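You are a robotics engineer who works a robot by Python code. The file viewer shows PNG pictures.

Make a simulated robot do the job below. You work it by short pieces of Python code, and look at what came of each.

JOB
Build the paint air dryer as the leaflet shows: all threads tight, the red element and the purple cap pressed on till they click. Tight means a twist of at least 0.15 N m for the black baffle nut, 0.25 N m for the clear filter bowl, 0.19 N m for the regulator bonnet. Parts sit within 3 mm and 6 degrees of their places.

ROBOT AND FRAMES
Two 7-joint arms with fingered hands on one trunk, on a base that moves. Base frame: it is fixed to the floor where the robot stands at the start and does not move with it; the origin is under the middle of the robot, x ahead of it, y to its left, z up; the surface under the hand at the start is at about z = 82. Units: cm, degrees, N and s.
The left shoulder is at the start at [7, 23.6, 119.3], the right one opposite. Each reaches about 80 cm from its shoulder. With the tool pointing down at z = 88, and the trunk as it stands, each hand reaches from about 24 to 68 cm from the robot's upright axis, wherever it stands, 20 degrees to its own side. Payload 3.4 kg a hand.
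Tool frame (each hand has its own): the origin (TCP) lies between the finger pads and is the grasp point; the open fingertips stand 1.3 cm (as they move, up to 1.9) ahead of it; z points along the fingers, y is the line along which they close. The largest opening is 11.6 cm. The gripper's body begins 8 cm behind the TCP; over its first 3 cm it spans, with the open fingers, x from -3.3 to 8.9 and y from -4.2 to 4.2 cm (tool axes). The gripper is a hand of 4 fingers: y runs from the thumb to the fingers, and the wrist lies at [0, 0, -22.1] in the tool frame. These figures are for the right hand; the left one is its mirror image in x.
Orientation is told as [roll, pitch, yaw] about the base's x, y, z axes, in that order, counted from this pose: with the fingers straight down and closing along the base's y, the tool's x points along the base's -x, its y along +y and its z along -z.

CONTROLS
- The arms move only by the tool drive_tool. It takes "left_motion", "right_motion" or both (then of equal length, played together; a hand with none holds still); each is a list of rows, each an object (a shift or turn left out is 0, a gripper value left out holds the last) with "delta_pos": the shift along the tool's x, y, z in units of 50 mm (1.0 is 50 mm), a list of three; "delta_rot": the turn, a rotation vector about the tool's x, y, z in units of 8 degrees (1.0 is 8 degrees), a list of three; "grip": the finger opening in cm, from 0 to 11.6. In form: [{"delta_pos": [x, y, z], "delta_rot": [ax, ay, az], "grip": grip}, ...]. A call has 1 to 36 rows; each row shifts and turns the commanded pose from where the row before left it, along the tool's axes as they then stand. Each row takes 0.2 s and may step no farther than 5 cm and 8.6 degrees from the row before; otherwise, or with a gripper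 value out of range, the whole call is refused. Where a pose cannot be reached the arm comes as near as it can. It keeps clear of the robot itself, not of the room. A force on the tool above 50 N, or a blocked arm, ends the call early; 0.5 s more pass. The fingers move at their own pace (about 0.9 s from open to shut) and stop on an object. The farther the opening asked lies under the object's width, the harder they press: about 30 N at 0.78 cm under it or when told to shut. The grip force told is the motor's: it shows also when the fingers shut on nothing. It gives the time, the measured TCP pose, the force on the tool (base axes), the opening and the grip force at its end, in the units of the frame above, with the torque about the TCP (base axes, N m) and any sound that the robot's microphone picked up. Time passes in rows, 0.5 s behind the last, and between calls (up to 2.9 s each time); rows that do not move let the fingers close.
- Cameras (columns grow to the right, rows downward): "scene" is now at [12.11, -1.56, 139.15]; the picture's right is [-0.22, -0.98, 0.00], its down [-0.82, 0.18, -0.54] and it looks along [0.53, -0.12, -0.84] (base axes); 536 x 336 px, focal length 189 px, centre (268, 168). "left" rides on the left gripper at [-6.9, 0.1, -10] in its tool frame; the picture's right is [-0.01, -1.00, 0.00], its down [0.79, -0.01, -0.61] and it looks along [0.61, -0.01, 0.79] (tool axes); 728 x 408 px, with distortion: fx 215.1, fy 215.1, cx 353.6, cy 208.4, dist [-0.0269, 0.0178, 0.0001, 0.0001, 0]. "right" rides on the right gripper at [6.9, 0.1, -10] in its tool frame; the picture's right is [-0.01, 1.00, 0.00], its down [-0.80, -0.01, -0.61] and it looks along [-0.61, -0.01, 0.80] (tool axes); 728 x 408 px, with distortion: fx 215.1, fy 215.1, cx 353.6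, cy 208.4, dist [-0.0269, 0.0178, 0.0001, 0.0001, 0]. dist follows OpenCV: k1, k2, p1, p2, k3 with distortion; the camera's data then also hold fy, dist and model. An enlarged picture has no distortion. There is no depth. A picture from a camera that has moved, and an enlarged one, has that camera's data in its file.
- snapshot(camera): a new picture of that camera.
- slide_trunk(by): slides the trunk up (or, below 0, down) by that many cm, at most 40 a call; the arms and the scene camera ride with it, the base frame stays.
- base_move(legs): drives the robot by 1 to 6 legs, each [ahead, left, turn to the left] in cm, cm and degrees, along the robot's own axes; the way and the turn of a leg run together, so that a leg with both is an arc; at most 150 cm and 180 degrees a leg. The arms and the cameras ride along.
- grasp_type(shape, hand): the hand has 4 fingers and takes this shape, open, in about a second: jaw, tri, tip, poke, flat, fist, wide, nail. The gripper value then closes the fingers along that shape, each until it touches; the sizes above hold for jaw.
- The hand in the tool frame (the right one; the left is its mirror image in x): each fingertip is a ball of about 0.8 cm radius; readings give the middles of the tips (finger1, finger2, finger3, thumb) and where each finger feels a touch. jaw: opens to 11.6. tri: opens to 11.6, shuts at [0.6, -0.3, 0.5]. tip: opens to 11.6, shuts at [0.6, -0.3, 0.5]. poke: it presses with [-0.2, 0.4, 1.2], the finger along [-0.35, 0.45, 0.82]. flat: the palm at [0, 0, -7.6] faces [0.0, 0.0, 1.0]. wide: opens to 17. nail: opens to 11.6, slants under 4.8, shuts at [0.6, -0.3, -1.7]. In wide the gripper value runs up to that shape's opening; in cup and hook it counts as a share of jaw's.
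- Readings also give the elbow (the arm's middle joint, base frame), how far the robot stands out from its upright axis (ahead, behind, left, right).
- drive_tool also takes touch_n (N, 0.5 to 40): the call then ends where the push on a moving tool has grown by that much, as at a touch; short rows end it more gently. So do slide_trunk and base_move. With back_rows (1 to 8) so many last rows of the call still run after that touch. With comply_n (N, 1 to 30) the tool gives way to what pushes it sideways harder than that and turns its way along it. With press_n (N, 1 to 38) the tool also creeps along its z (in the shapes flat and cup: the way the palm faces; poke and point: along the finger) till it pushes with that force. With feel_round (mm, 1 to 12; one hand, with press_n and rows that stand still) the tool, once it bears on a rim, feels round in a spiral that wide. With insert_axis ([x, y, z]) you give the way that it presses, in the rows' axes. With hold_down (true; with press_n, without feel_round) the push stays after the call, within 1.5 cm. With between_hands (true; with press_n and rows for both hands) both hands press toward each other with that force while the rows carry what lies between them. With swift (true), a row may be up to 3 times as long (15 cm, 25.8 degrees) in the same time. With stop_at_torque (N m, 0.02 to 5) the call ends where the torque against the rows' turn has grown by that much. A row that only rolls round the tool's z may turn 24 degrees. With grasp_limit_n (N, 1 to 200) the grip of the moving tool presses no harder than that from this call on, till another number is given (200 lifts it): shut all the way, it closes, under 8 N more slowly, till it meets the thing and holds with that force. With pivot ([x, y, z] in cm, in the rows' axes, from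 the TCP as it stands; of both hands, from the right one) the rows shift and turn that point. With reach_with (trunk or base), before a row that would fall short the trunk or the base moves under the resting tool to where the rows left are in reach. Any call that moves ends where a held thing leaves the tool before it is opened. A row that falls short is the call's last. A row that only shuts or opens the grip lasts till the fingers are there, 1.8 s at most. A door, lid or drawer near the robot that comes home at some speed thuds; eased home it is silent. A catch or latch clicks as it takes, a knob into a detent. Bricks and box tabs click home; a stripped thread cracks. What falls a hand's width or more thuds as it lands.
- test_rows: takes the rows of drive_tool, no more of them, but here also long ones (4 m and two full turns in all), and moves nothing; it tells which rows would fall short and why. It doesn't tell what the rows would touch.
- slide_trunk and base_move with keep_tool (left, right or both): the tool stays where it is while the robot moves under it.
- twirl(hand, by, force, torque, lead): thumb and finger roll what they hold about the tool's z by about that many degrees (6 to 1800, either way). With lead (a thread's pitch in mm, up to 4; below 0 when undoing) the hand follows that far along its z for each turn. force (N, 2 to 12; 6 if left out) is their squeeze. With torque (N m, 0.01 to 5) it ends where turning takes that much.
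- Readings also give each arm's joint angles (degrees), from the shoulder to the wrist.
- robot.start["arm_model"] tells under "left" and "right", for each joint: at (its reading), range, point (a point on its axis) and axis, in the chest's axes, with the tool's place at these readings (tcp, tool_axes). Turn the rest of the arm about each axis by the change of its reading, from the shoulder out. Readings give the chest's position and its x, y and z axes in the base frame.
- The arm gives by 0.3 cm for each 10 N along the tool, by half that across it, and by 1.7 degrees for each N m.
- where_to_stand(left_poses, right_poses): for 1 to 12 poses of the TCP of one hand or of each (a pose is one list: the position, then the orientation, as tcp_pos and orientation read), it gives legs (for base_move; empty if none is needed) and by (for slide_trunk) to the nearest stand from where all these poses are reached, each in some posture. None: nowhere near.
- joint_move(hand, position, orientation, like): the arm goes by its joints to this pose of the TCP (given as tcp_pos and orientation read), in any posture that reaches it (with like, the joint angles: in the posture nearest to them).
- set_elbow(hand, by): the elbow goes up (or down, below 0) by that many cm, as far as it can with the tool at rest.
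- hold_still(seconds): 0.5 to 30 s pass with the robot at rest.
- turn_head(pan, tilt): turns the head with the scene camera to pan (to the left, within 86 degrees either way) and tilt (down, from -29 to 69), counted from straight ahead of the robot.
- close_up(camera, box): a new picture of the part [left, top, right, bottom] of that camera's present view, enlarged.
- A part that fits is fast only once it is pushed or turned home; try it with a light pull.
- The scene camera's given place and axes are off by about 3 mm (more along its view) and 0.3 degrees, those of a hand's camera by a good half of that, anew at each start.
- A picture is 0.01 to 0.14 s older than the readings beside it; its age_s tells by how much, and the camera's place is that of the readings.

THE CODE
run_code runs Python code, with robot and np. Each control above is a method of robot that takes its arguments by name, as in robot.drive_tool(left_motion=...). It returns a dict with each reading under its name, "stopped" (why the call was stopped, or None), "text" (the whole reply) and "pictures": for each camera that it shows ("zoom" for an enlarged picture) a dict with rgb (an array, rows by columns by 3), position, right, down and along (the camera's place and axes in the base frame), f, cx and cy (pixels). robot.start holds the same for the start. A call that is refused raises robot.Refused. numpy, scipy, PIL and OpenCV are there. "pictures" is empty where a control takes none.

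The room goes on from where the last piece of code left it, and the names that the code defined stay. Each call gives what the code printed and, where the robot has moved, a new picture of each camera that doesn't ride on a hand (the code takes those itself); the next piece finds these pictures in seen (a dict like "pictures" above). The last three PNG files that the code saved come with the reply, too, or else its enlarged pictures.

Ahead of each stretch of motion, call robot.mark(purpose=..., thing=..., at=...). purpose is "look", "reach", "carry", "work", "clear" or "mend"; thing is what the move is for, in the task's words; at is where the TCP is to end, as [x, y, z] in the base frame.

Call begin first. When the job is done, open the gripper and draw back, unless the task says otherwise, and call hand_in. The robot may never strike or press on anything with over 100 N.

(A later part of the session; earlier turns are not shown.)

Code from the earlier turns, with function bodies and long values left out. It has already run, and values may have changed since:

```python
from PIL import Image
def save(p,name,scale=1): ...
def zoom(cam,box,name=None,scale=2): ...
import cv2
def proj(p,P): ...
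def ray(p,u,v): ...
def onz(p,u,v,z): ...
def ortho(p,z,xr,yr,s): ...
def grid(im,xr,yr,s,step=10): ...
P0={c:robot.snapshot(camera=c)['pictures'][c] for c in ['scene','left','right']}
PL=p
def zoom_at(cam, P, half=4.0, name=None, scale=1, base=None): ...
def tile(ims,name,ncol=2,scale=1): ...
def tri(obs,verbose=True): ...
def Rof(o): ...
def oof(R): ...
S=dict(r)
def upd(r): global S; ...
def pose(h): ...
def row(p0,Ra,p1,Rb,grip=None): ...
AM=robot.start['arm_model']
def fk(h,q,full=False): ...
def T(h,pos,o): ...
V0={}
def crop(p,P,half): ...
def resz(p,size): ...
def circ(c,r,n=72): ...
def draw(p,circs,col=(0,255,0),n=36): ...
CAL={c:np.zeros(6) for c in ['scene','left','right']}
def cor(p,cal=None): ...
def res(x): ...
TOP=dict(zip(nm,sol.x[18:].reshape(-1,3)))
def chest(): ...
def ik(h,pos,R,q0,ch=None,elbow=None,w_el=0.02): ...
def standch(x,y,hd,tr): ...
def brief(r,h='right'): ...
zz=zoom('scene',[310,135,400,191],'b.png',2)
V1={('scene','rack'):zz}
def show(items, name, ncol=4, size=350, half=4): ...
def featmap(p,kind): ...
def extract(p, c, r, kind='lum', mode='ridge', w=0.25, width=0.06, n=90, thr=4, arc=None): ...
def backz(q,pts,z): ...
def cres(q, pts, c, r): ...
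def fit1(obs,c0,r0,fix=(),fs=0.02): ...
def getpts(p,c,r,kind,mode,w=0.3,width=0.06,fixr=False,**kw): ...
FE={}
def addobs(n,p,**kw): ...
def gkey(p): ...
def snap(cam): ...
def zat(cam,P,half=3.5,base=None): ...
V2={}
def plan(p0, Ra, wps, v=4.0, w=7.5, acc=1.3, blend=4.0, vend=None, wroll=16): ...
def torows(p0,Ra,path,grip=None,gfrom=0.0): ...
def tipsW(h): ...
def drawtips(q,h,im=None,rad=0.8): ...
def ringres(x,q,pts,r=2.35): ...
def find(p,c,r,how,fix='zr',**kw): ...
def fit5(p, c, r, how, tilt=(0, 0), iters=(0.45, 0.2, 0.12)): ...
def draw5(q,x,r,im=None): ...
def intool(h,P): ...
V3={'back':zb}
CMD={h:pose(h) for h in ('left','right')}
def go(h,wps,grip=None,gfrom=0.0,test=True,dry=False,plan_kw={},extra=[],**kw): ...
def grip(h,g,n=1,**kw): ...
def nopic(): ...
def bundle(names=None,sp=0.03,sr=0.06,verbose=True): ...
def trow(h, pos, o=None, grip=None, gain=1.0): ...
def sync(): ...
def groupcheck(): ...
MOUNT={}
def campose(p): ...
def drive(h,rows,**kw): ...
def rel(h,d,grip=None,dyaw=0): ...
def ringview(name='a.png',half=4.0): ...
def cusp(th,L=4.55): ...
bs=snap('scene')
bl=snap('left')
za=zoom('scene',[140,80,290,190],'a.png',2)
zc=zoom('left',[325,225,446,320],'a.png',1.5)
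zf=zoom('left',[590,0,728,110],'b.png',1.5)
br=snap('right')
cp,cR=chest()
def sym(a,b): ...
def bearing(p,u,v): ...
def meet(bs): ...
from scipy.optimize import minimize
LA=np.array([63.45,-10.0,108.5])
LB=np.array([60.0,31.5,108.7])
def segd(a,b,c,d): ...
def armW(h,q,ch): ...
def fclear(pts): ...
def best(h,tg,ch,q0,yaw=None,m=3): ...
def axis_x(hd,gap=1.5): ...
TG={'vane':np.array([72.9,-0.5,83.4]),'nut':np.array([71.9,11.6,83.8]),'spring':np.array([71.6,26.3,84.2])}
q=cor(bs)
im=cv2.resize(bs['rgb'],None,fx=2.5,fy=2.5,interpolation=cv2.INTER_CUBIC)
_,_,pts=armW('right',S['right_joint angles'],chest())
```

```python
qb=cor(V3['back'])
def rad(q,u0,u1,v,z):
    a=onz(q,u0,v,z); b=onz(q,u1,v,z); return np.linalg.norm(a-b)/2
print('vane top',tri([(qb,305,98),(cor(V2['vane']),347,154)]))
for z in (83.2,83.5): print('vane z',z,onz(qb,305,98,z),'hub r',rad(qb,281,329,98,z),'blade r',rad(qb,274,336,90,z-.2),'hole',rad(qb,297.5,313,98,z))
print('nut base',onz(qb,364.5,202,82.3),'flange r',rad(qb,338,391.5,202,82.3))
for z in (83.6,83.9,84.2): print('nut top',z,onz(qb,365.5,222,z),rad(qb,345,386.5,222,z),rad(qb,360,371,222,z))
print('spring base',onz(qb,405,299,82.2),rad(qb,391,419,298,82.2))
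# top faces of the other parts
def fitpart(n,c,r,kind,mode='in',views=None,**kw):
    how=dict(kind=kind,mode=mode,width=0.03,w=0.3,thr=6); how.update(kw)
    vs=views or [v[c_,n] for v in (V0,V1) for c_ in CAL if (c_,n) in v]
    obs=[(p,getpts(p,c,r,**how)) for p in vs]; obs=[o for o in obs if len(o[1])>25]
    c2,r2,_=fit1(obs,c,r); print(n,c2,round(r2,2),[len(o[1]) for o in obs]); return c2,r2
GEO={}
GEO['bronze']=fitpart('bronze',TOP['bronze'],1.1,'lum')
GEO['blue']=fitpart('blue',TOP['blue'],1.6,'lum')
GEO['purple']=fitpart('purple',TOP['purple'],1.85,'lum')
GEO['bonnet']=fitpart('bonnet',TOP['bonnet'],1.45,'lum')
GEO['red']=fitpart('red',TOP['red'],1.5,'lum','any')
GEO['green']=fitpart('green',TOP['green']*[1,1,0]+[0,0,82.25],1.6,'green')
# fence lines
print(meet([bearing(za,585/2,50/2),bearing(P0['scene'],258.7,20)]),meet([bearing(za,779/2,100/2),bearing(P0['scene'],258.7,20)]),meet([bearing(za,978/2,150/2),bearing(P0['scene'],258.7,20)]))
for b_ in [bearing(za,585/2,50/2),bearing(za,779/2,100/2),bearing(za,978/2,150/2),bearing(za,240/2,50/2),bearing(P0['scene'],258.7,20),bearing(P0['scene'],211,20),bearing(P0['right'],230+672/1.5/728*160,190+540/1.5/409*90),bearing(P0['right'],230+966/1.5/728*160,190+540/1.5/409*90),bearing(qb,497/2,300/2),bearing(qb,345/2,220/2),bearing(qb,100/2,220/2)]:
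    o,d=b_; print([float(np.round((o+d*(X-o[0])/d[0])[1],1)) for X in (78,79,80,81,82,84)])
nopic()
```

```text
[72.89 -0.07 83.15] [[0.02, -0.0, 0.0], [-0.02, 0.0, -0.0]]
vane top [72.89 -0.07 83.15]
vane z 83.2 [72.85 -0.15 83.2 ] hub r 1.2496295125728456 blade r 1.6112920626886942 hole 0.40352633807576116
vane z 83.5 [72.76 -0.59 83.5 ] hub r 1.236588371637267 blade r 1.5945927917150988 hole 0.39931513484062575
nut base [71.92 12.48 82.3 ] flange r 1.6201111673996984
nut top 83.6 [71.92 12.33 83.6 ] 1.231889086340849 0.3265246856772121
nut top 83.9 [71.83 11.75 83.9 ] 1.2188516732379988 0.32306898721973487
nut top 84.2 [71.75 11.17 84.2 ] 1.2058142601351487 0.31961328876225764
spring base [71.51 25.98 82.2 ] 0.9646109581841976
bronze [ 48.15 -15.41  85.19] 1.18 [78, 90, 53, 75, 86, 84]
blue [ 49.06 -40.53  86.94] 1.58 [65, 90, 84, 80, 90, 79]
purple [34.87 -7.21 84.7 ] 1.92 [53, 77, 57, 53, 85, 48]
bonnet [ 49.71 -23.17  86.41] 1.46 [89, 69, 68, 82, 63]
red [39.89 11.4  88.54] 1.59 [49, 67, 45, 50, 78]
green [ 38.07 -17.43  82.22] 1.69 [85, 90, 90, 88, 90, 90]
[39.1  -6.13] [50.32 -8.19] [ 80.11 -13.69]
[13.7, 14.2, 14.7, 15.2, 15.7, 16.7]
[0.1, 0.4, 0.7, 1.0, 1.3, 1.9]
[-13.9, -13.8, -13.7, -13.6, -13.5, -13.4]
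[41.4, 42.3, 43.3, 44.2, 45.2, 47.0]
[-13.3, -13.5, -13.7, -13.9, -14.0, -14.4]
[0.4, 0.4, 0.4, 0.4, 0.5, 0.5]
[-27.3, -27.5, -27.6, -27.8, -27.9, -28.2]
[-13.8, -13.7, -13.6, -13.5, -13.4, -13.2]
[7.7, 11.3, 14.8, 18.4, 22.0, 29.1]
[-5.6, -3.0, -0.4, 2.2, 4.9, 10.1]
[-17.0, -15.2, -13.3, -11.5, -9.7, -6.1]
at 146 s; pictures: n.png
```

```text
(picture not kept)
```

```python
q=cor(br); pc,Rc=campose(br)
def onx(q,u,v,X,pc=pc,Rc=Rc):
    o=Rc.T@(q['position']-pc); d=Rc.T@ray(q,u,v); return o+d*(X-o[0])/d[0]
print('knuckle centre',onx(q,748/1.5,305/1.5,2.85),'outer',onx(q,788/1.5,316/1.5,2.85))
pl,Rl=pose('left')
zs=zat('scene',pl+[0,0,10],11); save(zs,'a.png',1.5)
zs2=zat('scene',pose('right')[0]+[0,0,10],9); zl2=zat('left',pose('right')[0]+[0,0,10],10); save(zl2,'b.png',1.5)
ch_=crop(cor(PL),np.array([46.75,8.03,126]),13); Image.fromarray(resz(ch_,600)['rgb']).save('c.png')
```

```text
knuckle centre [ 2.85  4.76 -4.09] outer [ 2.85  5.4  -4.5 ]
at 146 s; pictures: a.png, b.png, c.png
```

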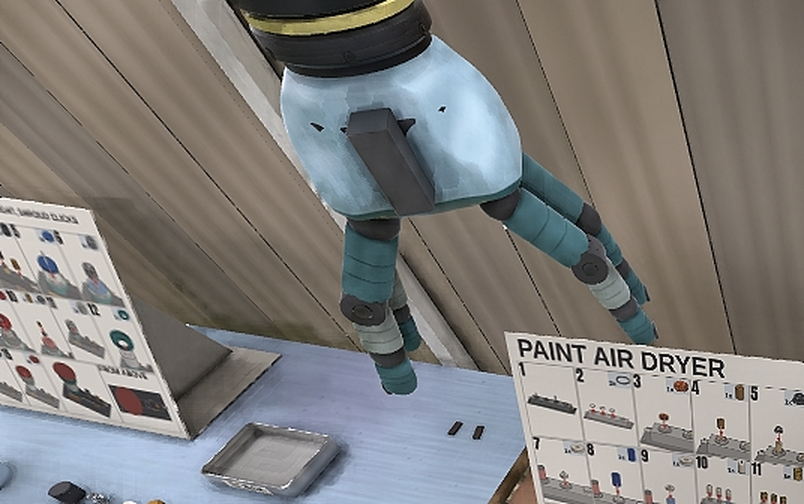

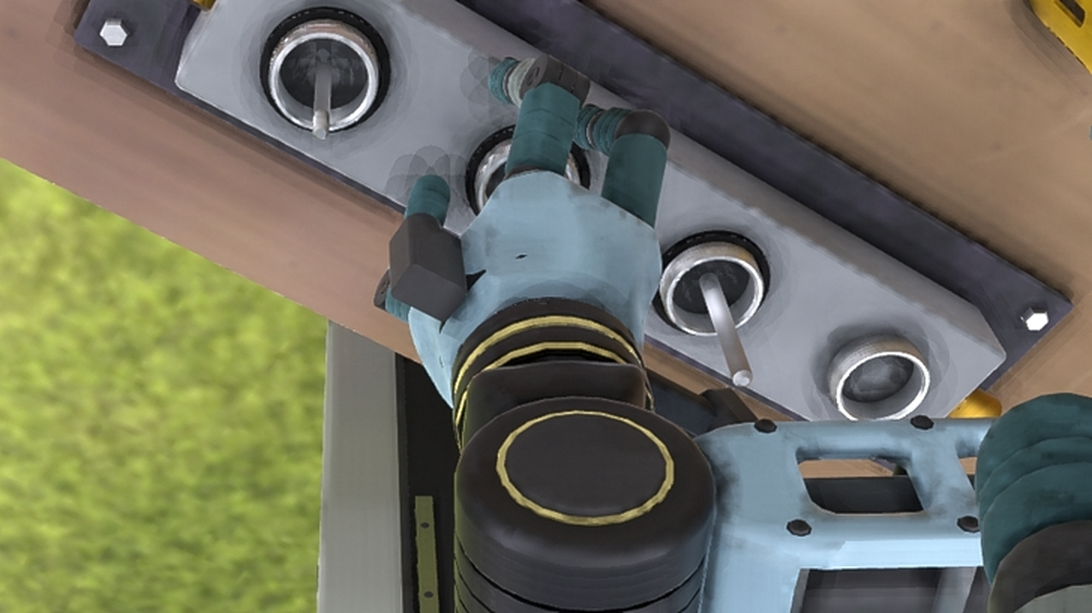

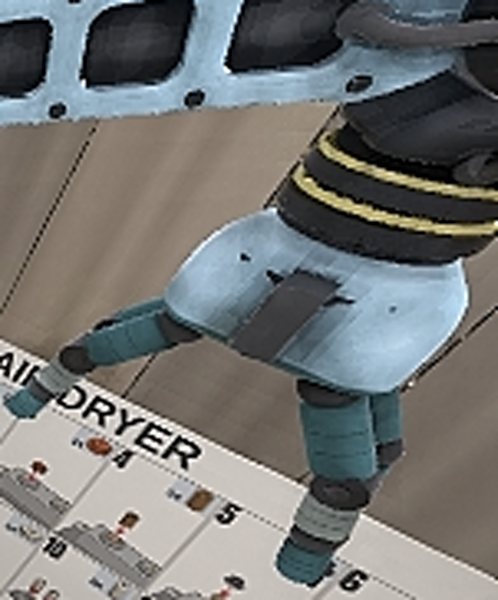

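```python
TG={'vane':np.array([72.87,-0.1,83.4]),'nut':np.array([72.5,12.4,83.6]),'spring':np.array([71.5,26,84.2])}
for hd,ys in [(-35,10),(-35,13),(-45,10),(-45,13),(-45,16)]:
    t=np.radians(hd); ay=ys-(7*np.sin(t)+23.6*np.cos(t)); ax=axis_x(hd,1.8)
    for tr in (11,14.3):
        ch=standch(ax-.24,ay,hd,tr); o=[]
        for n,tg in TG.items():
            q,cl=best('left',tg,ch,np.array([80,-hd+10,-130,50,-30,45,0.]),m=12); o.append('%s %.1f %s'%(n,cl,np.round(q[:4]).astype(int)))
        print(hd,ys,tr,'axis',round(ax,1),round(ay,1),*o)
ch=standch(5.0,0,-45,14.3)
for n,P in [('port1 hi',[23,-0.4,96]),('port1 lo',[23,-0.4,89]),('bronze',[48.2,-15.4,85]),('red',[39.9,11.4,87.5]),('port2',[23,-9.9,97]),('port3',[23,-19.4,97]),('port3',[23,-19.4,89.5]),('white',[50,-33.4,83.4]),('guardC',[66.5,-20.5,88]),('bowlA',[36.4,18.2,90])]:
    q,e,E=ik('left',P,Rof([0,0,-130]),np.array([55,20,-95,100,-120,85,100.]),ch,-14); print(n,np.round(q),round(e,2),np.round(E),np.round(ch[1].T@(P-ch[0])))
nopic()
```

```text
-35 10 11 axis 7.3 -5.3 vane 5.5 [  82   43 -135   56] nut 5.8 [  83   60 -135   63] spring 5.6 [  80   73 -135   57]
-35 10 14.3 axis 7.3 -5.3 vane 5.4 [  75   38 -135   46] nut 6.1 [  76   55 -135   54] spring 6.0 [  71   66 -135   48]
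-35 13 11 axis 7.3 -2.3 vane 5.4 [  81   38 -135   52] nut 6.0 [  83   57 -135   63] spring 5.8 [  82   72 -135   61]
-35 13 14.3 axis 7.3 -2.3 vane 5.2 [  74   33 -135   42] nut 6.2 [  76   52 -135   55] spring 6.2 [  73   66 -135   53]
-45 10 11 axis 5.2 -1.7 vane 5.6 [  82   53 -135   57] nut 6.0 [  82   70 -135   64] spring 5.9 [  78   82 -135   58]
-45 10 14.3 axis 5.2 -1.7 vane 5.6 [  75   47 -135   48] nut 6.3 [  74   64 -135   56] spring 6.3 [  67   74 -135   50]
-45 13 11 axis 5.2 1.3 vane 5.5 [  81   48 -135   54] nut 6.2 [  83   67 -135   64] spring 6.0 [  80   82 -135   62]
-45 13 14.3 axis 5.2 1.3 vane 5.4 [  74   42 -135   44] nut 6.4 [  75   61 -135   56] spring 6.5 [  70   74 -135   54]
-45 16 11 axis 5.2 4.3 vane 5.3 [  80   43 -135   49] nut 6.3 [  83   63 -135   63] spring 6.2 [  82   80 -135   65]
-45 16 14.3 axis 5.2 4.3 vane 5.0 [  72   37 -135   38] nut 6.5 [  76   58 -135   55] spring 6.7 [  73   73 -135   57]
port1 hi [  48.   38. -109.  144.   39.  -97.  115.] 2.38 [ 49.  11. 118.] [ 13.  12. -38.]
port1 lo [  56.   39. -128.  138.   27.  -78.  122.] 0.0 [ 50.  10. 120.] [ 13.  12. -45.]
bronze [   1.    1.    4.   93. -164.   93.  172.] 5.6 [ 30.  10. 106.] [ 41.  19. -49.]
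red [  80.   94. -147.  135.   31.  -49.   69.] 0.0 [ 45.  32. 131.] [ 16.  33. -46.]
port2 [ -51.  -14.   -7.  144. -164.   93.  172.] 10.16 [  9.  20. 115.] [ 20.   6. -37.]
port3 [ -37.  -17.  -12.  133. -164.   92.  172.] 12.53 [ 11.  15. 111.] [ 26.  -1. -37.]
port3 [ -35.  -15.  -11.  120. -164.   81.  172.] 11.41 [ 12.  16. 111.] [ 26.  -1. -44.]
white [  60.   -8. -147.    2.  -20.   57.  172.] 6.35 [ 39.  -7. 118.] [ 55.   8. -50.]
guardC [  64.    7.   -9.    2. -164.   69.  172.] 1.86 [ 47.  -4. 125.] [ 58.  29. -46.]
bowlA [  73.  121. -147.  142.   26.  -46.   49.] 0.01 [ 35.  38. 135.] [  9.  35. -44.]
at 146 s; pictures: n.png
```

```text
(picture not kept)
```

```python
robot.mark(purpose='clear',thing='O-ring',at=[44.5,-24.5,104])
p0=CMD['right'][0]
r=go('right',[(p0+[0,0,8],95),([44.5,-24.5,104],165)],plan_kw=dict(v=4.2,w=8))
robot.mark(purpose='reach',thing='orange vane',at=TG['vane'].tolist())
def leg_to(x,y,hd):
    cp,cR=chest(); h0=np.degrees(np.arctan2(cR[1,0],cR[0,0])); th=np.radians(hd-h0)
    d=cR[:2,:2].T@(np.array([x,y])-cp[:2]); c_,s_=np.cos(-th/2),np.sin(-th/2)
    v=np.array([c_*d[0]-s_*d[1],s_*d[0]+c_*d[1]])/(np.sinc(th/2/np.pi)); return [float(v[0]),float(v[1]),float(hd-h0)]
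leg=leg_to(5.8,1.2,-42); print(leg)
r=brief(robot.base_move(legs=[leg]),'left')
r=upd(robot.turn_head(pan=32,tilt=55)); sync()
print(S['chest position'],S['chest axes'],S['robot x, y, heading'],S['left_tcp_pos'],S['right_tcp_pos'],S['right_orientation'])
nopic()
```

```text
t=149.5 right pos [44.13, -24.75, 103.99] ori [-0.4, 0.1, 164.9] F [0.2, -0.3, -0.2] T [0.03, 0.0, -0.01] open 4.02 gf 0.1 stopped=None
   right joints allow a turn about the tool's z of: [150.0, -190.0]
   measured-commanded [-0.37 -0.25 -0.01]
   picture pose [ 43.99 -24.6  104.12] [ -0.42   0.14 164.93] minus commanded [-0.51 -0.1   0.12]
[1.0434467519792225, 26.99912862236443, -72.40366951047065]
t=152.9 left pos [45.39, -25.53, 130.1] ori [0.1, 0.0, -43.7] F [-0.3, 0.6, -0.6] T [0.0, -0.04, -0.01] open 11.60 gf 0.1 stopped=None
[6.08, 0.81, 133.73] [[0.7233, -0.6905, -0.0026], [0.6905, 0.7233, 0.0007], [0.0014, -0.0023, 1.0]] [6.18, 0.98, -43.5] [45.29, -25.46, 130.19] [16.72, -39.63, 104.12] [-0.4, 0.2, 90.8]
at 154 s; pictures: scene, n.png
```

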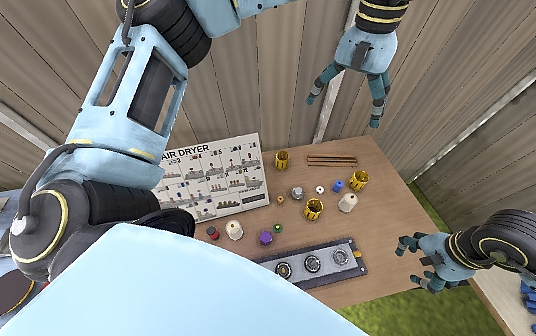

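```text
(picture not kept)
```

```python
for cam in ['scene','right']:
    b=snap(cam); H,W=b['rgb'].shape[:2]
    for n in (['port2','port3','white','guardA'] if cam=='scene' else ['port0','port1','port2','port3']):
        uv=proj(b,FE[n]['c'])
        if 0<uv[0]<W and 0<uv[1]<H: print(cam,n,addobs(n,zat(cam,FE[n]['c'],3.5,b)),end='; ')
b=snap('left')
for n in ['port1','port2','port3','white','guardA']: print('left',n,addobs(n,zat('left',FE[n]['c'],3.5,b)),end='; ')
groupcheck_last=None
bundle(sp=0.07,verbose=False); print({c:CAL[c] for c in CAL})
v=TG['vane']
WP=[([v[0]-6,v[1]-6,119],-120),([v[0],v[1],114],-140)]
go('left',WP,grip=2.9,plan_kw=dict(v=4,w=8),dry=True)
r=go('left',WP,grip=2.9,plan_kw=dict(v=4,w=8)); print(r['left_joint angles'],r['left_elbow'],r['left_fingertips'])
bl=snap('left'); save(bl,'a.png',2)
```

```text
scene port2 87; scene port3 84; scene white 87; scene guardA 66; right port0 86; right port1 87; right port2 55; right port3 67; left port1 74; left port2 75; left port3 81; left white 90; left guardA 84; {'scene': array([-0.41, -0.11, -0.39,  0.07,  0.23,  0.16]), 'left': array([ 0.02, -0.07, -0.17,  0.04,  0.13,  0.14]), 'right': array([-0.1 , -0.29,  0.08,  0.03,  0.14,  0.  ])}
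15 left hand would fall short: row 15 (row 15: joint 7 at its end (1 is at the shoulder); short by 0.6 cm and 1.0 degrees; another posture of the arm reaches the last pose; with reach_with the robot looks for a place from which the rows are in reach)
15 left hand would fall short: row 15 (row 15: joint 7 at its end (1 is at the shoulder); short by 0.6 cm and 1.0 degrees; another posture of the arm reaches the last pose; with reach_with the robot looks for a place from which the rows are in reach)
Traceback (most recent call last):
  File "code96", line 14, in <module>
    r=go('left',WP,grip=2.9,plan_kw=dict(v=4,w=8)); print(r['left_joint angles'],r['left_elbow'],r['left_fingertips'])
  File "code45", line 22, in go
    if not dry: raise RuntimeError('would fall short')
                ^^^^^^^^^^^^^^^^^^^^^^^^^^^^^^^^^^^^^^
RuntimeError: would fall short
at 154 s; pictures: scene, 679_zoom.png, 680_zoom.png, 681_zoom.png
```

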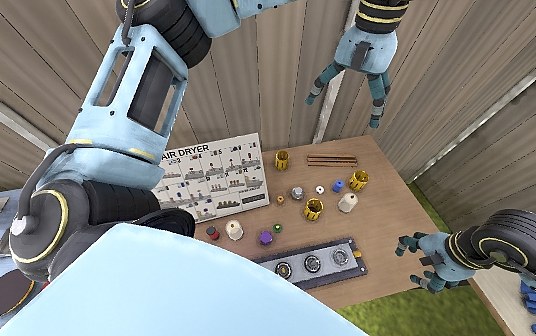

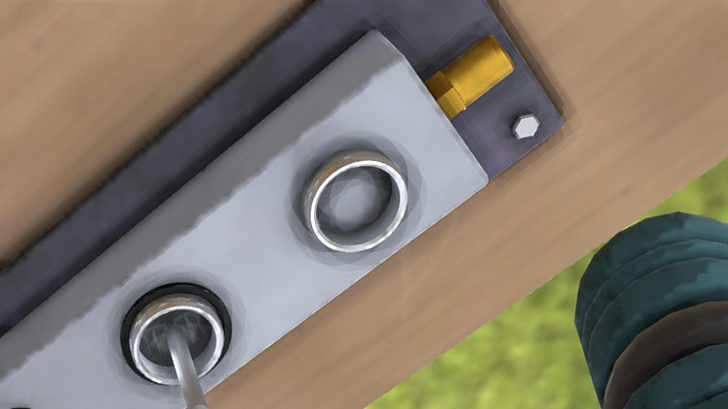

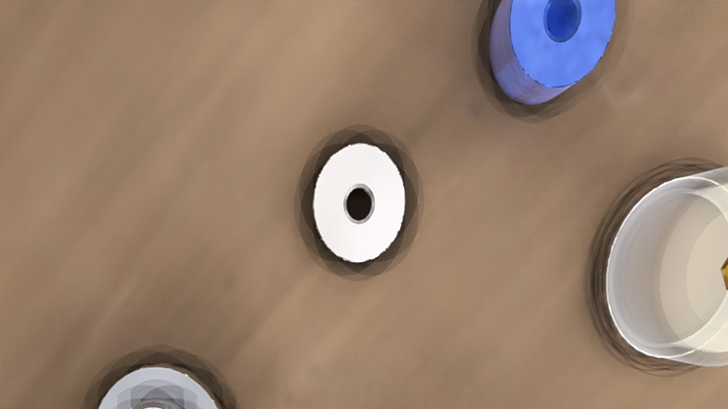

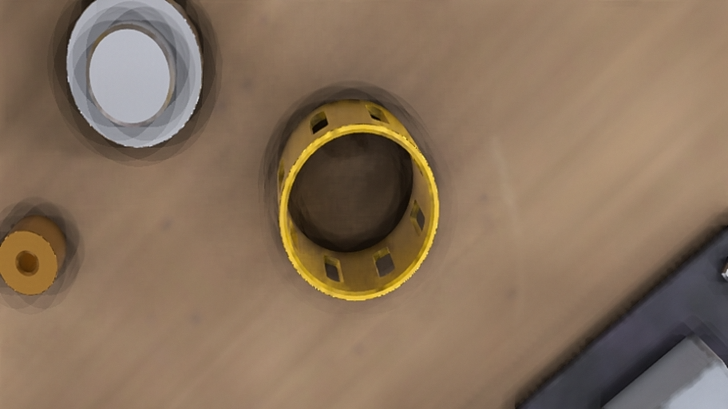

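```python
WP=[([v[0]-5,v[1]-5,121],-80),([v[0],v[1],115],-90)]
r=go('left',WP,grip=2.9,plan_kw=dict(v=4,w=8)); print(r['left_joint angles'],r['left_elbow'],r['left_fingertips'])
bl=snap('left'); save(bl,'a.png',2)
```

```text
t=158.4 left pos [72.89, -0.09, 114.96] ori [-0.3, 0.2, -89.8] F [0.4, -0.8, -0.4] T [0.0, -0.02, -0.01] open 2.68 gf 0.1 stopped=None
   left joints allow a turn about the tool's z of: [40.0, -290.0]
   picture pose [ 72.85  -0.31 114.95] [ -0.39   0.02 -89.82] minus commanded [-0.02 -0.21 -0.05]
[95.9, 70.4, -91.4, 81.6, -88.6, 94.5, -124.8] [53.02, 23.04, 134.99] [[-1.88, 2.19, 0.49], [1.92, 2.3, 0.44], [1.83, -2.27, 0.51], [-1.96, -2.23, 0.48]]
at 158 s; pictures: scene, a.png
```

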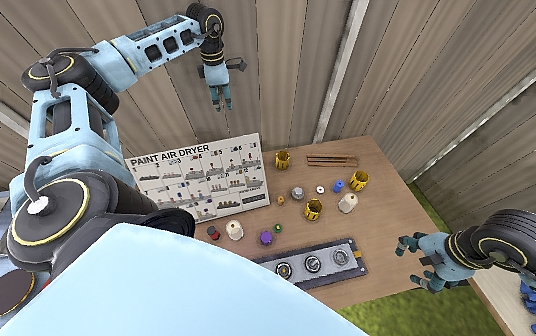

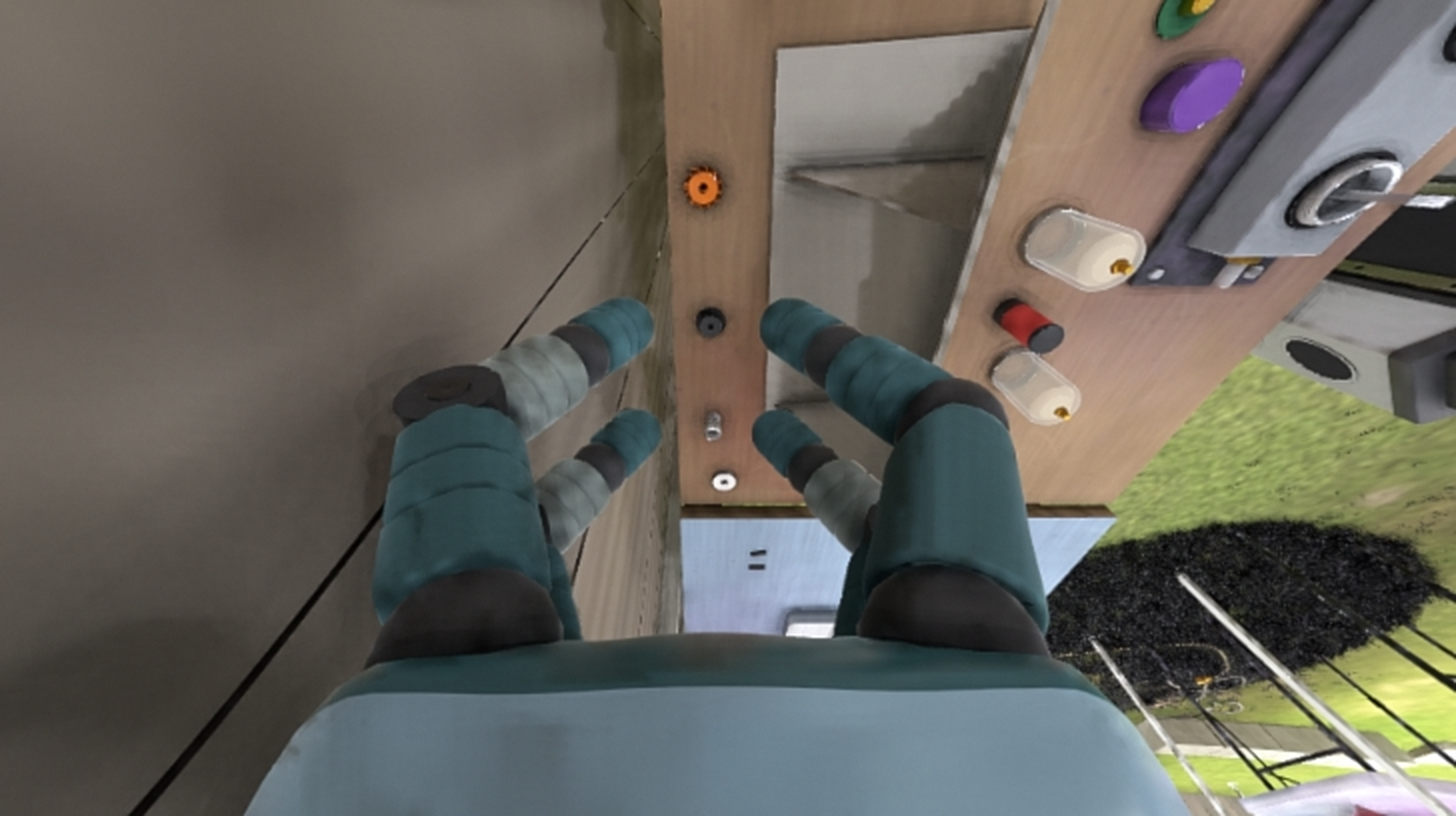

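```python
ql=cor(bl); V4={}
BK={'vane':onz(ql,351.5,93.5,83.2),'nut':onz(ql,355.3,163,83.6),'spring':onz(ql,357,216,85),'white2':onz(ql,362,241,82.82)}
for n,P in BK.items(): V4[n]=zat('left',P,2.5,bl)
cv_,rv=fitpart('vane',BK['vane'],1.25,'lum',views=[V4['vane'],V3['back'],V2['vane']])
cn_,rn=fitpart('nut',BK['nut'],1.2,'lum',views=[V4['nut'],V3['back']],thr=3)
cw2,rw2,n_=find(V4['white2'],BK['white2'],1.59,FE['white']['how'],'z'); print(cw2,rw2,n_)
print('port0',addobs('port0',zat('left',FE['port0']['c'],3.5,bl)))
show([(V4['vane'],cv_,[(cv_,rv)],2.5),(V4['nut'],cn_,[(cn_,rn)],2.5),(V4['spring'],BK['spring']-[0,0,1.5],[],3),(V4['white2'],cw2,[(cw2,rw2)],2.5)],'a.png',4,360)
ch=chest(); q0=np.array(S['left_joint angles'])
print('model offset',pose('left')[0]-armW('left',q0,ch)[0])
QS={}
for z in (100,87,83.4):
    q,cl=best('left',np.array([cv_[0],cv_[1],z]),ch,np.array([75,45,-133,50,-30,45,-150.]),yaw=-90,m=10); QS[z]=q; print(z,np.round(q),round(cl,2),armW('left',q,ch)[2][3])
for s in np.linspace(0,1,9):
    P,R,pts=armW('left',q0+(QS[87]-q0)*s,ch); print(round(s,2),P,oof(R),'wrist',pts[5],round(fclear(pts),1))
```

```text
vane [72.84 -0.35 83.32] 1.24 [82, 86, 85]
nut [71.97 12.83 83.37] 1.22 [45, 43]
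[69.7  36.73 82.82] 1.5934744909633076 90
port0 71
model offset [ 0.13 -0.22 -0.14]
100 [ 104.   61. -133.   77.  -75.   62. -127.] 16.97 [ 54.12  19.65 135.51]
87 [  83.   47. -137.   57.  -60.   46. -137.] 8.12 [ 54.53  13.32 129.32]
83.4 [  76.   41. -137.   47.  -52.   44. -143.] 5.69 [ 53.78  11.24 126.31]
0.0 [ 72.76   0.13 115.1 ] [ -0.15   0.04 -89.71] wrist [ 72.81   0.12 137.24] 27.0
0.12 [ 72.34  -1.45 110.9 ] [ -2.93  -0.79 -90.77] wrist [ 73.47  -1.16 133.01] 25.1
0.25 [ 71.87  -2.53 106.8 ] [ -5.04  -1.41 -91.17] wrist [ 73.82  -2.03 128.85] 22.5
0.38 [ 71.47  -3.13 102.84] [ -6.37  -1.78 -91.09] wrist [ 73.93  -2.49 124.84] 19.4
0.5 [71.2  -3.26 99.07] [ -6.87  -1.86 -90.73] wrist [ 73.86  -2.58 121.04] 16.5
0.62 [71.16 -2.98 95.54] [ -6.49  -1.68 -90.28] wrist [ 73.65  -2.35 117.53] 13.8
0.75 [71.38 -2.35 92.31] [ -5.2   -1.27 -89.91] wrist [ 73.38  -1.85 114.36] 11.5
0.88 [71.94 -1.43 89.45] [ -3.02  -0.7  -89.77] wrist [ 73.1   -1.16 111.55] 9.6
1.0 [72.84 -0.35 87.  ] [  0.  -0. -90.] wrist [ 72.84  -0.35 109.14] 8.1
at 158 s; pictures: a.png
```

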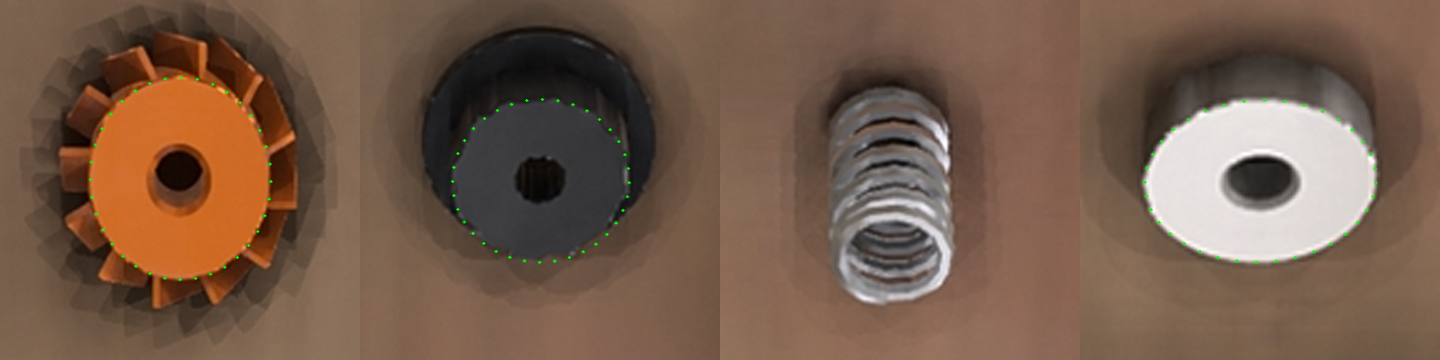

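```python
def jmove(h,pos,o,like):
    o=[0,0,o] if np.isscalar(o) else o
    r=brief(robot.joint_move(hand=h,position=[float(a) for a in pos],orientation=[float(a) for a in o],like=[float(a) for a in like]),h)
    CMD[h]=(np.array(pos,float),Rof(o)); print('  ',r[h+'_joint angles'],r[h+'_elbow'],r['chest position'])
    return r
def clr(): return round(fclear(armW('left',np.array(S['left_joint angles']),chest())[2]),2)
r=jmove('left',[cv_[0],cv_[1],87],-90,QS[87]); print('clearance',clr())
bl=snap('left'); zq=zat('left',cv_,4,bl); print(campose(zq)[0])
FE['vane']=dict(c=cv_.copy(),r=1.24,how=dict(kind='lum',mode='in',width=0.025,w=0.25,thr=6),obs=[])
print([addobs('vane',p) for p in (V4['vane'],V3['back'],V2['vane'],zq)])
c2,r2,n_=find(zq,cv_,1.24,FE['vane']['how'],'r'); print(c2,n_)
zs=zat('scene',[66,3,110],12)
tile([drawtips(cor(zq),'left',draw(cor(zq),[(cv_,1.24)])),zs],'a.png',2)
```

```text
t=159.9 left pos [72.77, -0.43, 87.11] ori [-0.4, 0.2, -90.0] F [-0.4, 0.3, -0.4] T [-0.01, 0.03, -0.03] open 2.69 gf 0.1 stopped=None
   [82.7, 49.0, -133.1, 58.3, -63.9, 47.3, -135.5] [54.59, 13.94, 128.74] [6.35, 0.87, 133.51]
clearance 8.27
[72.94 -0.52 87.03]
[82, 86, 84, 82]
[72.98 -0.35 83.42] 82
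at 160 s; pictures: scene, a.png
```

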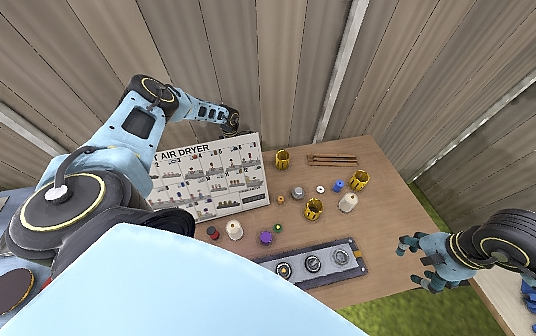

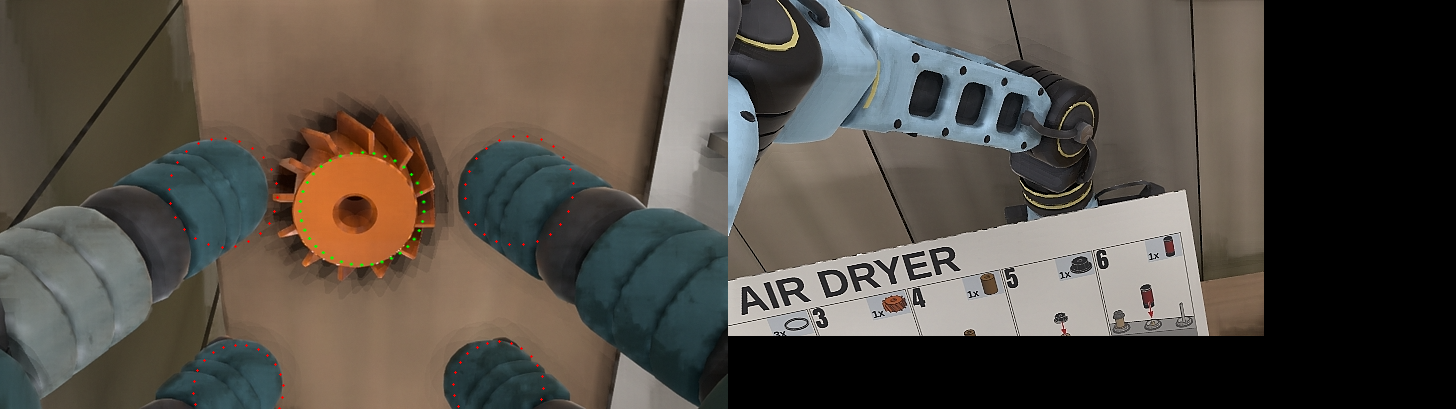

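```python
MOUNT['left']=(np.array([-6.87,0.08,-10.1]),MOUNT['left'][1])
def tl(p,P):
    pc,Rc=campose(p); return Rc.T@(np.array(P)-pc)
print(tl(zq,c2))
p0=CMD['left'][0]
r=go('left',[(p0+[0.13,0,-3.5],None)],plan_kw=dict(v=1.3,vend=0.3)); print(r['left_joint angles'],'clearance',clr())
zq=zat('left',cv_,3); c2,r2,n_=find(zq,cv_,1.24,FE['vane']['how'],'r'); print(c2,n_,tl(zq,c2)); addobs('vane',zq)
im1=draw(cor(zq),[(c2,1.24)])
tile([im1],'a.png',1)
```

```text
[0.01 0.17 3.58]
t=161.3 left pos [72.96, -0.64, 83.48] ori [-0.3, 0.2, -90.0] F [-0.6, 0.0, 0.0] T [0.01, 0.02, 0.0] open 2.69 gf 0.0 stopped=None
   left joints allow a turn about the tool's z of: [30.0, -310.0]
   measured-commanded [-0.01 -0.29 -0.02]
   picture pose [72.8  -0.5  83.52] [ -0.3    0.03 -89.95] minus commanded [-0.17 -0.15  0.02]
[72.4, 44.7, -125.7, 47.9, -63.1, 46.8, -139.7] clearance 5.65
[72.82 -0.39 83.46] 85 [0.12 0.02 0.06]
at 161 s; pictures: scene, a.png
```

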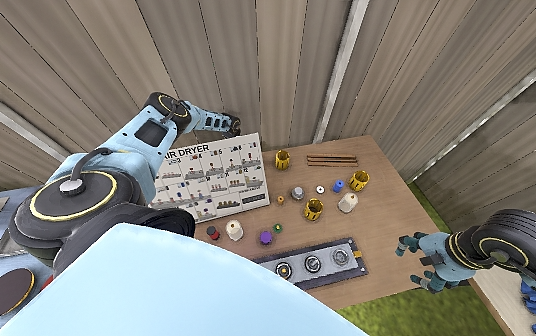

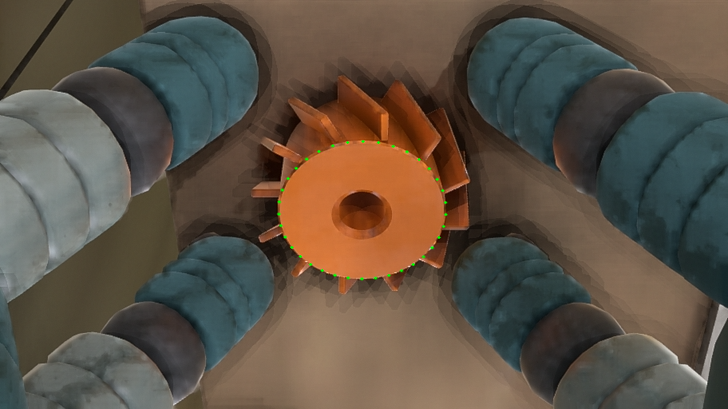

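```python
r=drive('left',[rel('left',[0,0.1,0]),{'grip':0.0},{}],grasp_limit_n=8); print(r['left_fingertips'])
zq=zat('left',cv_,3); c2,r2,n_=find(zq,c2,1.24,FE['vane']['how'],'r'); print(c2,n_,tl(zq,c2))
tile([draw(cor(zq),[(c2,1.24)])],'a.png',1)
```

```text
t=162.8 left pos [72.89, -0.35, 83.3] ori [-0.3, 0.2, -90.0] F [-0.1, -0.7, -0.4] T [-0.02, -0.04, 0.02] open 0.86 gf 5.2 stopped=None
   left_mean force: [-0.15, -0.14, 0.17]
   left_touch: [[-1.46, 0.68, 0.55], [1.38, 0.6, 0.32], [1.42, -0.71, 0.34], [-1.61, -0.57, 0.27]]
   left joints allow a turn about the tool's z of: [30.0, -310.0]
   measured-commanded [-0.08 -0.1  -0.2 ]
   picture pose [72.83 -0.29 83.45] [ -0.26   0.17 -89.92] minus commanded [-0.14 -0.04 -0.05]
[[-1.92, 0.78, 0.34], [1.91, 0.82, 0.33], [1.91, -0.9, 0.33], [-1.9, -0.81, 0.32]]
[72.68 -0.4  83.61] 75 [-0.11 -0.14 -0.16]
at 163 s; pictures: scene, a.png
```

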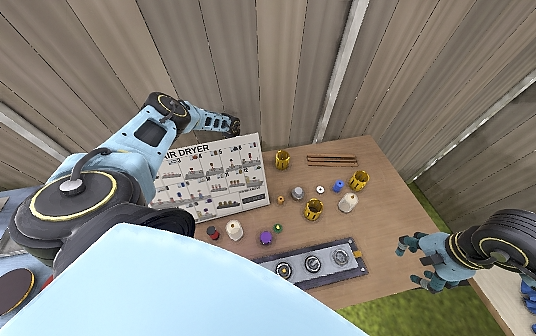

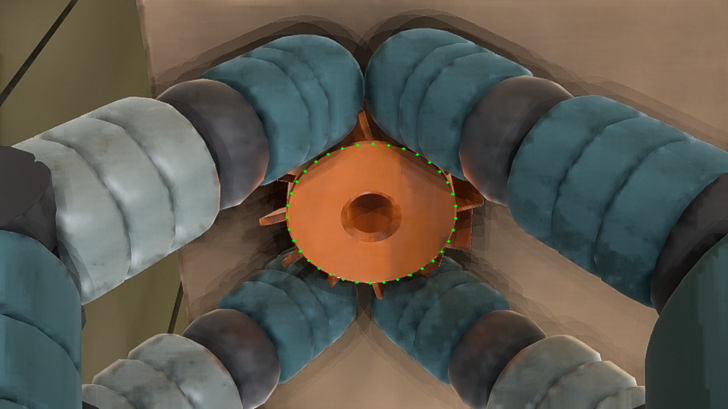

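```python
robot.mark(purpose='carry',thing='orange vane',at=[23.04,-0.42,89.8])
def trunk(by,h='left'):
    r=brief(robot.slide_trunk(by=by),h)
    for k in CMD: CMD[k]=(CMD[k][0]+[0,0,by],CMD[k][1])
    return r
trunk(7); p0=CMD['left'][0]; c=FE['port0']['c'].copy(); print(c,TOP['rod1'])
WP=[([p0[0]-0.5,p0[1],113],-90),([56,-4,113],-90),([34,-5,100],-90),([c[0]+0.1,c[1]+0.1,97],-90),([c[0]+0.1,c[1]+0.1,94.6],-90)]
r=go('left',WP,plan_kw=dict(v=4,acc=1.0,vend=0.35,blend=5)); print(r['left_joint angles'],r['left_elbow'])
bl=snap('left'); pc,Rc=campose(bl); ch_=pc+Rc@[-0.11,-0.14,-0.16]
zq=zat('left',ch_,3.5,bl); c2,r2,n_=find(zq,ch_,1.24,FE['vane']['how'],'r'); print(c2,n_,tl(zq,c2))
zp=zat('left',c,3.5,bl); zr=zat('right',c+[0,0,4],4)
tile([draw(cor(zq),[(c2,1.24)]),draw(cor(zp),[(c,1.92),(TOP['rod1'],0.25)]),draw(cor(zr),[(c,1.92),(TOP['rod1'],0.25),(c2,1.24)])],'a.png',2)
```

```text
t=164.4 left pos [72.97, -0.41, 90.35] ori [-0.3, 0.2, -90.0] F [0.4, 0.5, 0.5] T [-0.01, 0.0, 0.0] open 0.81 gf 5.6 stopped=None
   left_touch: [[-1.53, 0.61, 0.63], [1.31, 0.68, 0.32], [1.36, -0.74, 0.3], [-1.61, -0.64, 0.42]]
[23.02 -0.41 88.28] [23.02 -0.4  92.51]
t=171.1 left pos [23.08, -0.49, 94.63] ori [0.0, 0.3, -90.0] F [0.3, 0.5, -0.1] T [0.03, 0.03, 0.0] open 0.29 gf 5.4 stopped=None
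   left_touch: [[-1.61, 0.58, 0.5], [1.42, 0.51, 0.35], [1.52, -0.54, 0.32], [-1.69, -0.46, 0.42]]
   left joints allow a turn about the tool's z of: [180.0, -210.0]
   measured-commanded [-0.04 -0.18  0.03]
   picture pose [22.99 -0.48 94.71] [ -0.25   0.08 -89.94] minus commanded [-0.13 -0.17  0.11]
[60.2, 31.2, -131.2, 134.4, -149.9, 75.5, -14.5] [50.54, 8.25, 126.61]
[22.92 -0.62 94.79] 62 [-0.14 -0.07 -0.08]
at 171 s; pictures: scene, a.png
```

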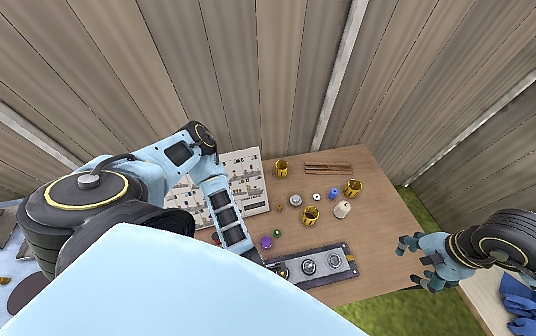

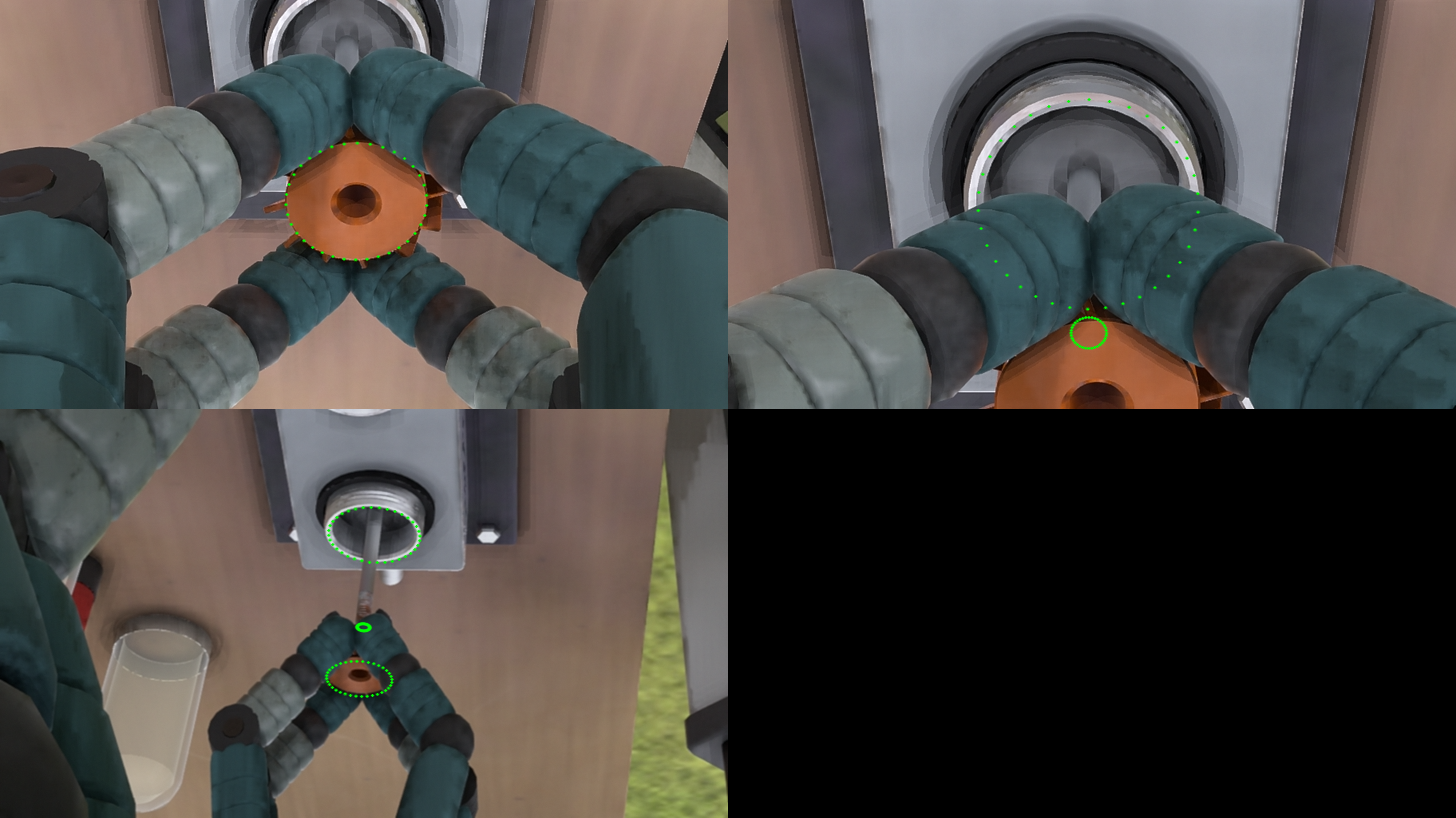

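```python
def findport(i,zp,**kw):
    f=FE['port%d'%i]; c=f['c']; how={**f['how'],'thr':6,**kw}
    pts=extract(zp,c,f['r'],**{**how,'w':0.25})
    c2,_,ok=fit1([(zp,pts)],c,f['r'],'zr',0.03)
    pts=extract(zp,c2,f['r'],**{**how,'w':0.1}); c2,_,ok=fit1([(zp,pts)],c2,f['r'],'zr',0.02)
    return c2,int(ok.sum())
cp_,n_=findport(0,zp); print(cp_,n_,gkey(zp),gkey(zq))
x,n_=fit5(zq,c2,1.24,FE['vane']['how'],iters=(0.12,0.08)); print(x,n_)
d=(cp_-c2)*[1,1,0]; print('shift',d)
p0=CMD['left'][0]
r=drive('left',[rel('left',d+[0,0,-0.3]),{}])
zp=zat('left',c,3.5); cp_,n_=findport(0,zp); pc,Rc=campose(zp); ch_=pc+Rc@tl(zq,c2)
zq=zat('left',ch_,3.0); c2,r2,n2=find(zq,ch_,1.24,FE['vane']['how'],'r'); print('left over',cp_-c2,n_,n2)
tile([draw(cor(zp),[(cp_,1.92)])],'a.png',1,0.7)
```

```text
[23.13 -0.4  88.28] 37 ('left', np.float64(23.12), np.float64(-7.36), np.float64(104.8)) ('left', np.float64(23.12), np.float64(-7.36), np.float64(104.8))
[22.9  -0.56 94.69  1.6  -1.48] 63
shift [ 0.21  0.22 -0.  ]
t=171.6 left pos [23.26, -0.29, 94.31] ori [0.0, 0.3, -90.0] F [-0.3, -0.8, -0.8] T [0.01, -0.05, -0.03] open 0.29 gf 6.2 stopped=None
   left_touch: [[-1.54, 0.55, 0.53], [1.36, 0.53, 0.28], [1.43, -0.55, 0.29], [-1.69, -0.5, 0.36]]
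   left joints allow a turn about the tool's z of: [170.0, -210.0]
   measured-commanded [-0.07 -0.2   0.01]
   picture pose [23.22 -0.25 94.26] [ -0.16   0.13 -89.98] minus commanded [-0.11 -0.16 -0.04]
left over [-0.03 -0.04 -6.11] 35 62
at 172 s; pictures: scene, a.png
```

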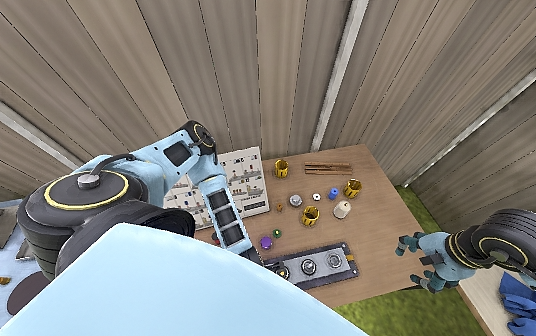

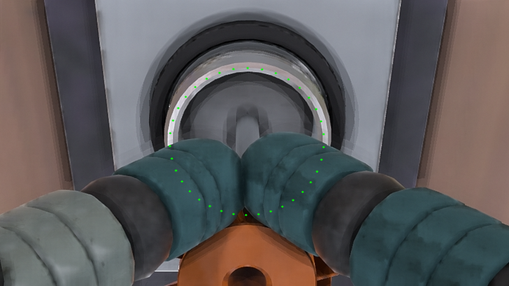

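```python
p0=CMD['left'][0]
r=go('left',[(p0+[-0.02,-0.02,-4.45],None)],plan_kw=dict(v=0.45,acc=0.3,vend=0.3),touch_n=3)
zp=zat('left',c+[0,0,1.5],3.5); tile([draw(cor(zp),[(c,1.92)])],'a.png',1)
```

```text
t=172.9 left pos [23.23, -0.21, 93.74] ori [0.0, 0.3, -90.0] F [-0.5, -0.5, -0.4] T [-0.02, 0.01, 0.02] open 0.25 gf 7.3 stopped=stopped in row 4 (left hand): the force on the tool changed by as much as was asked; the commanded pose now lies on the row's line, as far along as the tool got
   left_touch: [[-1.65, 0.48, 0.41], [1.44, 0.41, 0.31], [1.56, -0.57, 0.32], [-1.73, -0.59, 0.62]]
   left joints allow a turn about the tool's z of: [170.0, -210.0]
   stopped in row 4 (left hand): the force on the tool changed by as much as was asked; the commanded pose now lies on the row's line, as far along as the tool got
   picture pose [23.15 -0.23 93.72] [ -0.31   0.04 -89.93] minus commanded [-0.08 -0.02 -0.02]
at 173 s; pictures: scene, a.png
```

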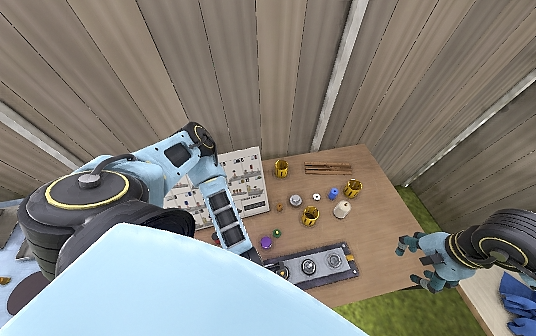

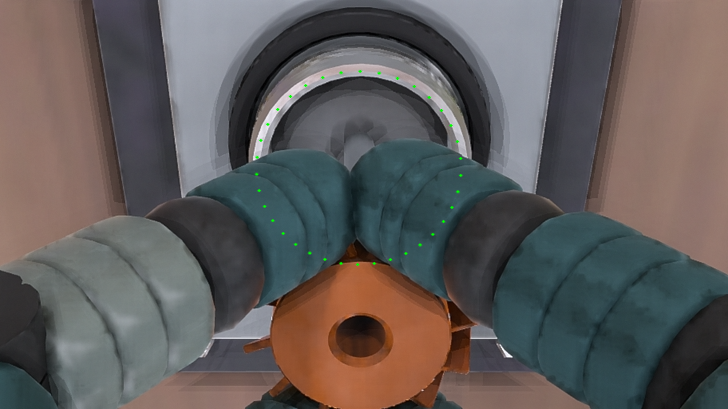

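```python
zp=zat('left',c,3.5); cp_,n_=findport(0,zp); pc,Rc=campose(zp); ch_=pc+Rc@[-0.14,-0.07,-0.08]
zq=zat('left',ch_,2.2); c2,r2,n2=find(zq,ch_,1.24,FE['vane']['how'],'r'); print('port-vane',cp_-c2,n_,n2,tl(zq,c2))
x,n_=fit5(zq,c2,1.24,FE['vane']['how'],iters=(0.12,0.08)); print(x,n_)
zr=zat('right',c+[0,0,4.5],2.5); qr=resz(crop(cor(zr),c+[0,0,3.5],3.5),600)
tile([draw(cor(zq),[(c2,1.24),(c2,0.43),(cp_*[1,1,0]+[0,0,92.5],0.3)]),draw(qr,[(c,1.92),(TOP['rod1'],0.3)])],'a.png',2)
```

```text
port-vane [-0.08 -0.03 -5.5 ] 39 62 [-0.14 -0.11 -0.07]
[23.03 -0.34 93.72  0.99 -0.57] 63
at 173 s; pictures: a.png
```

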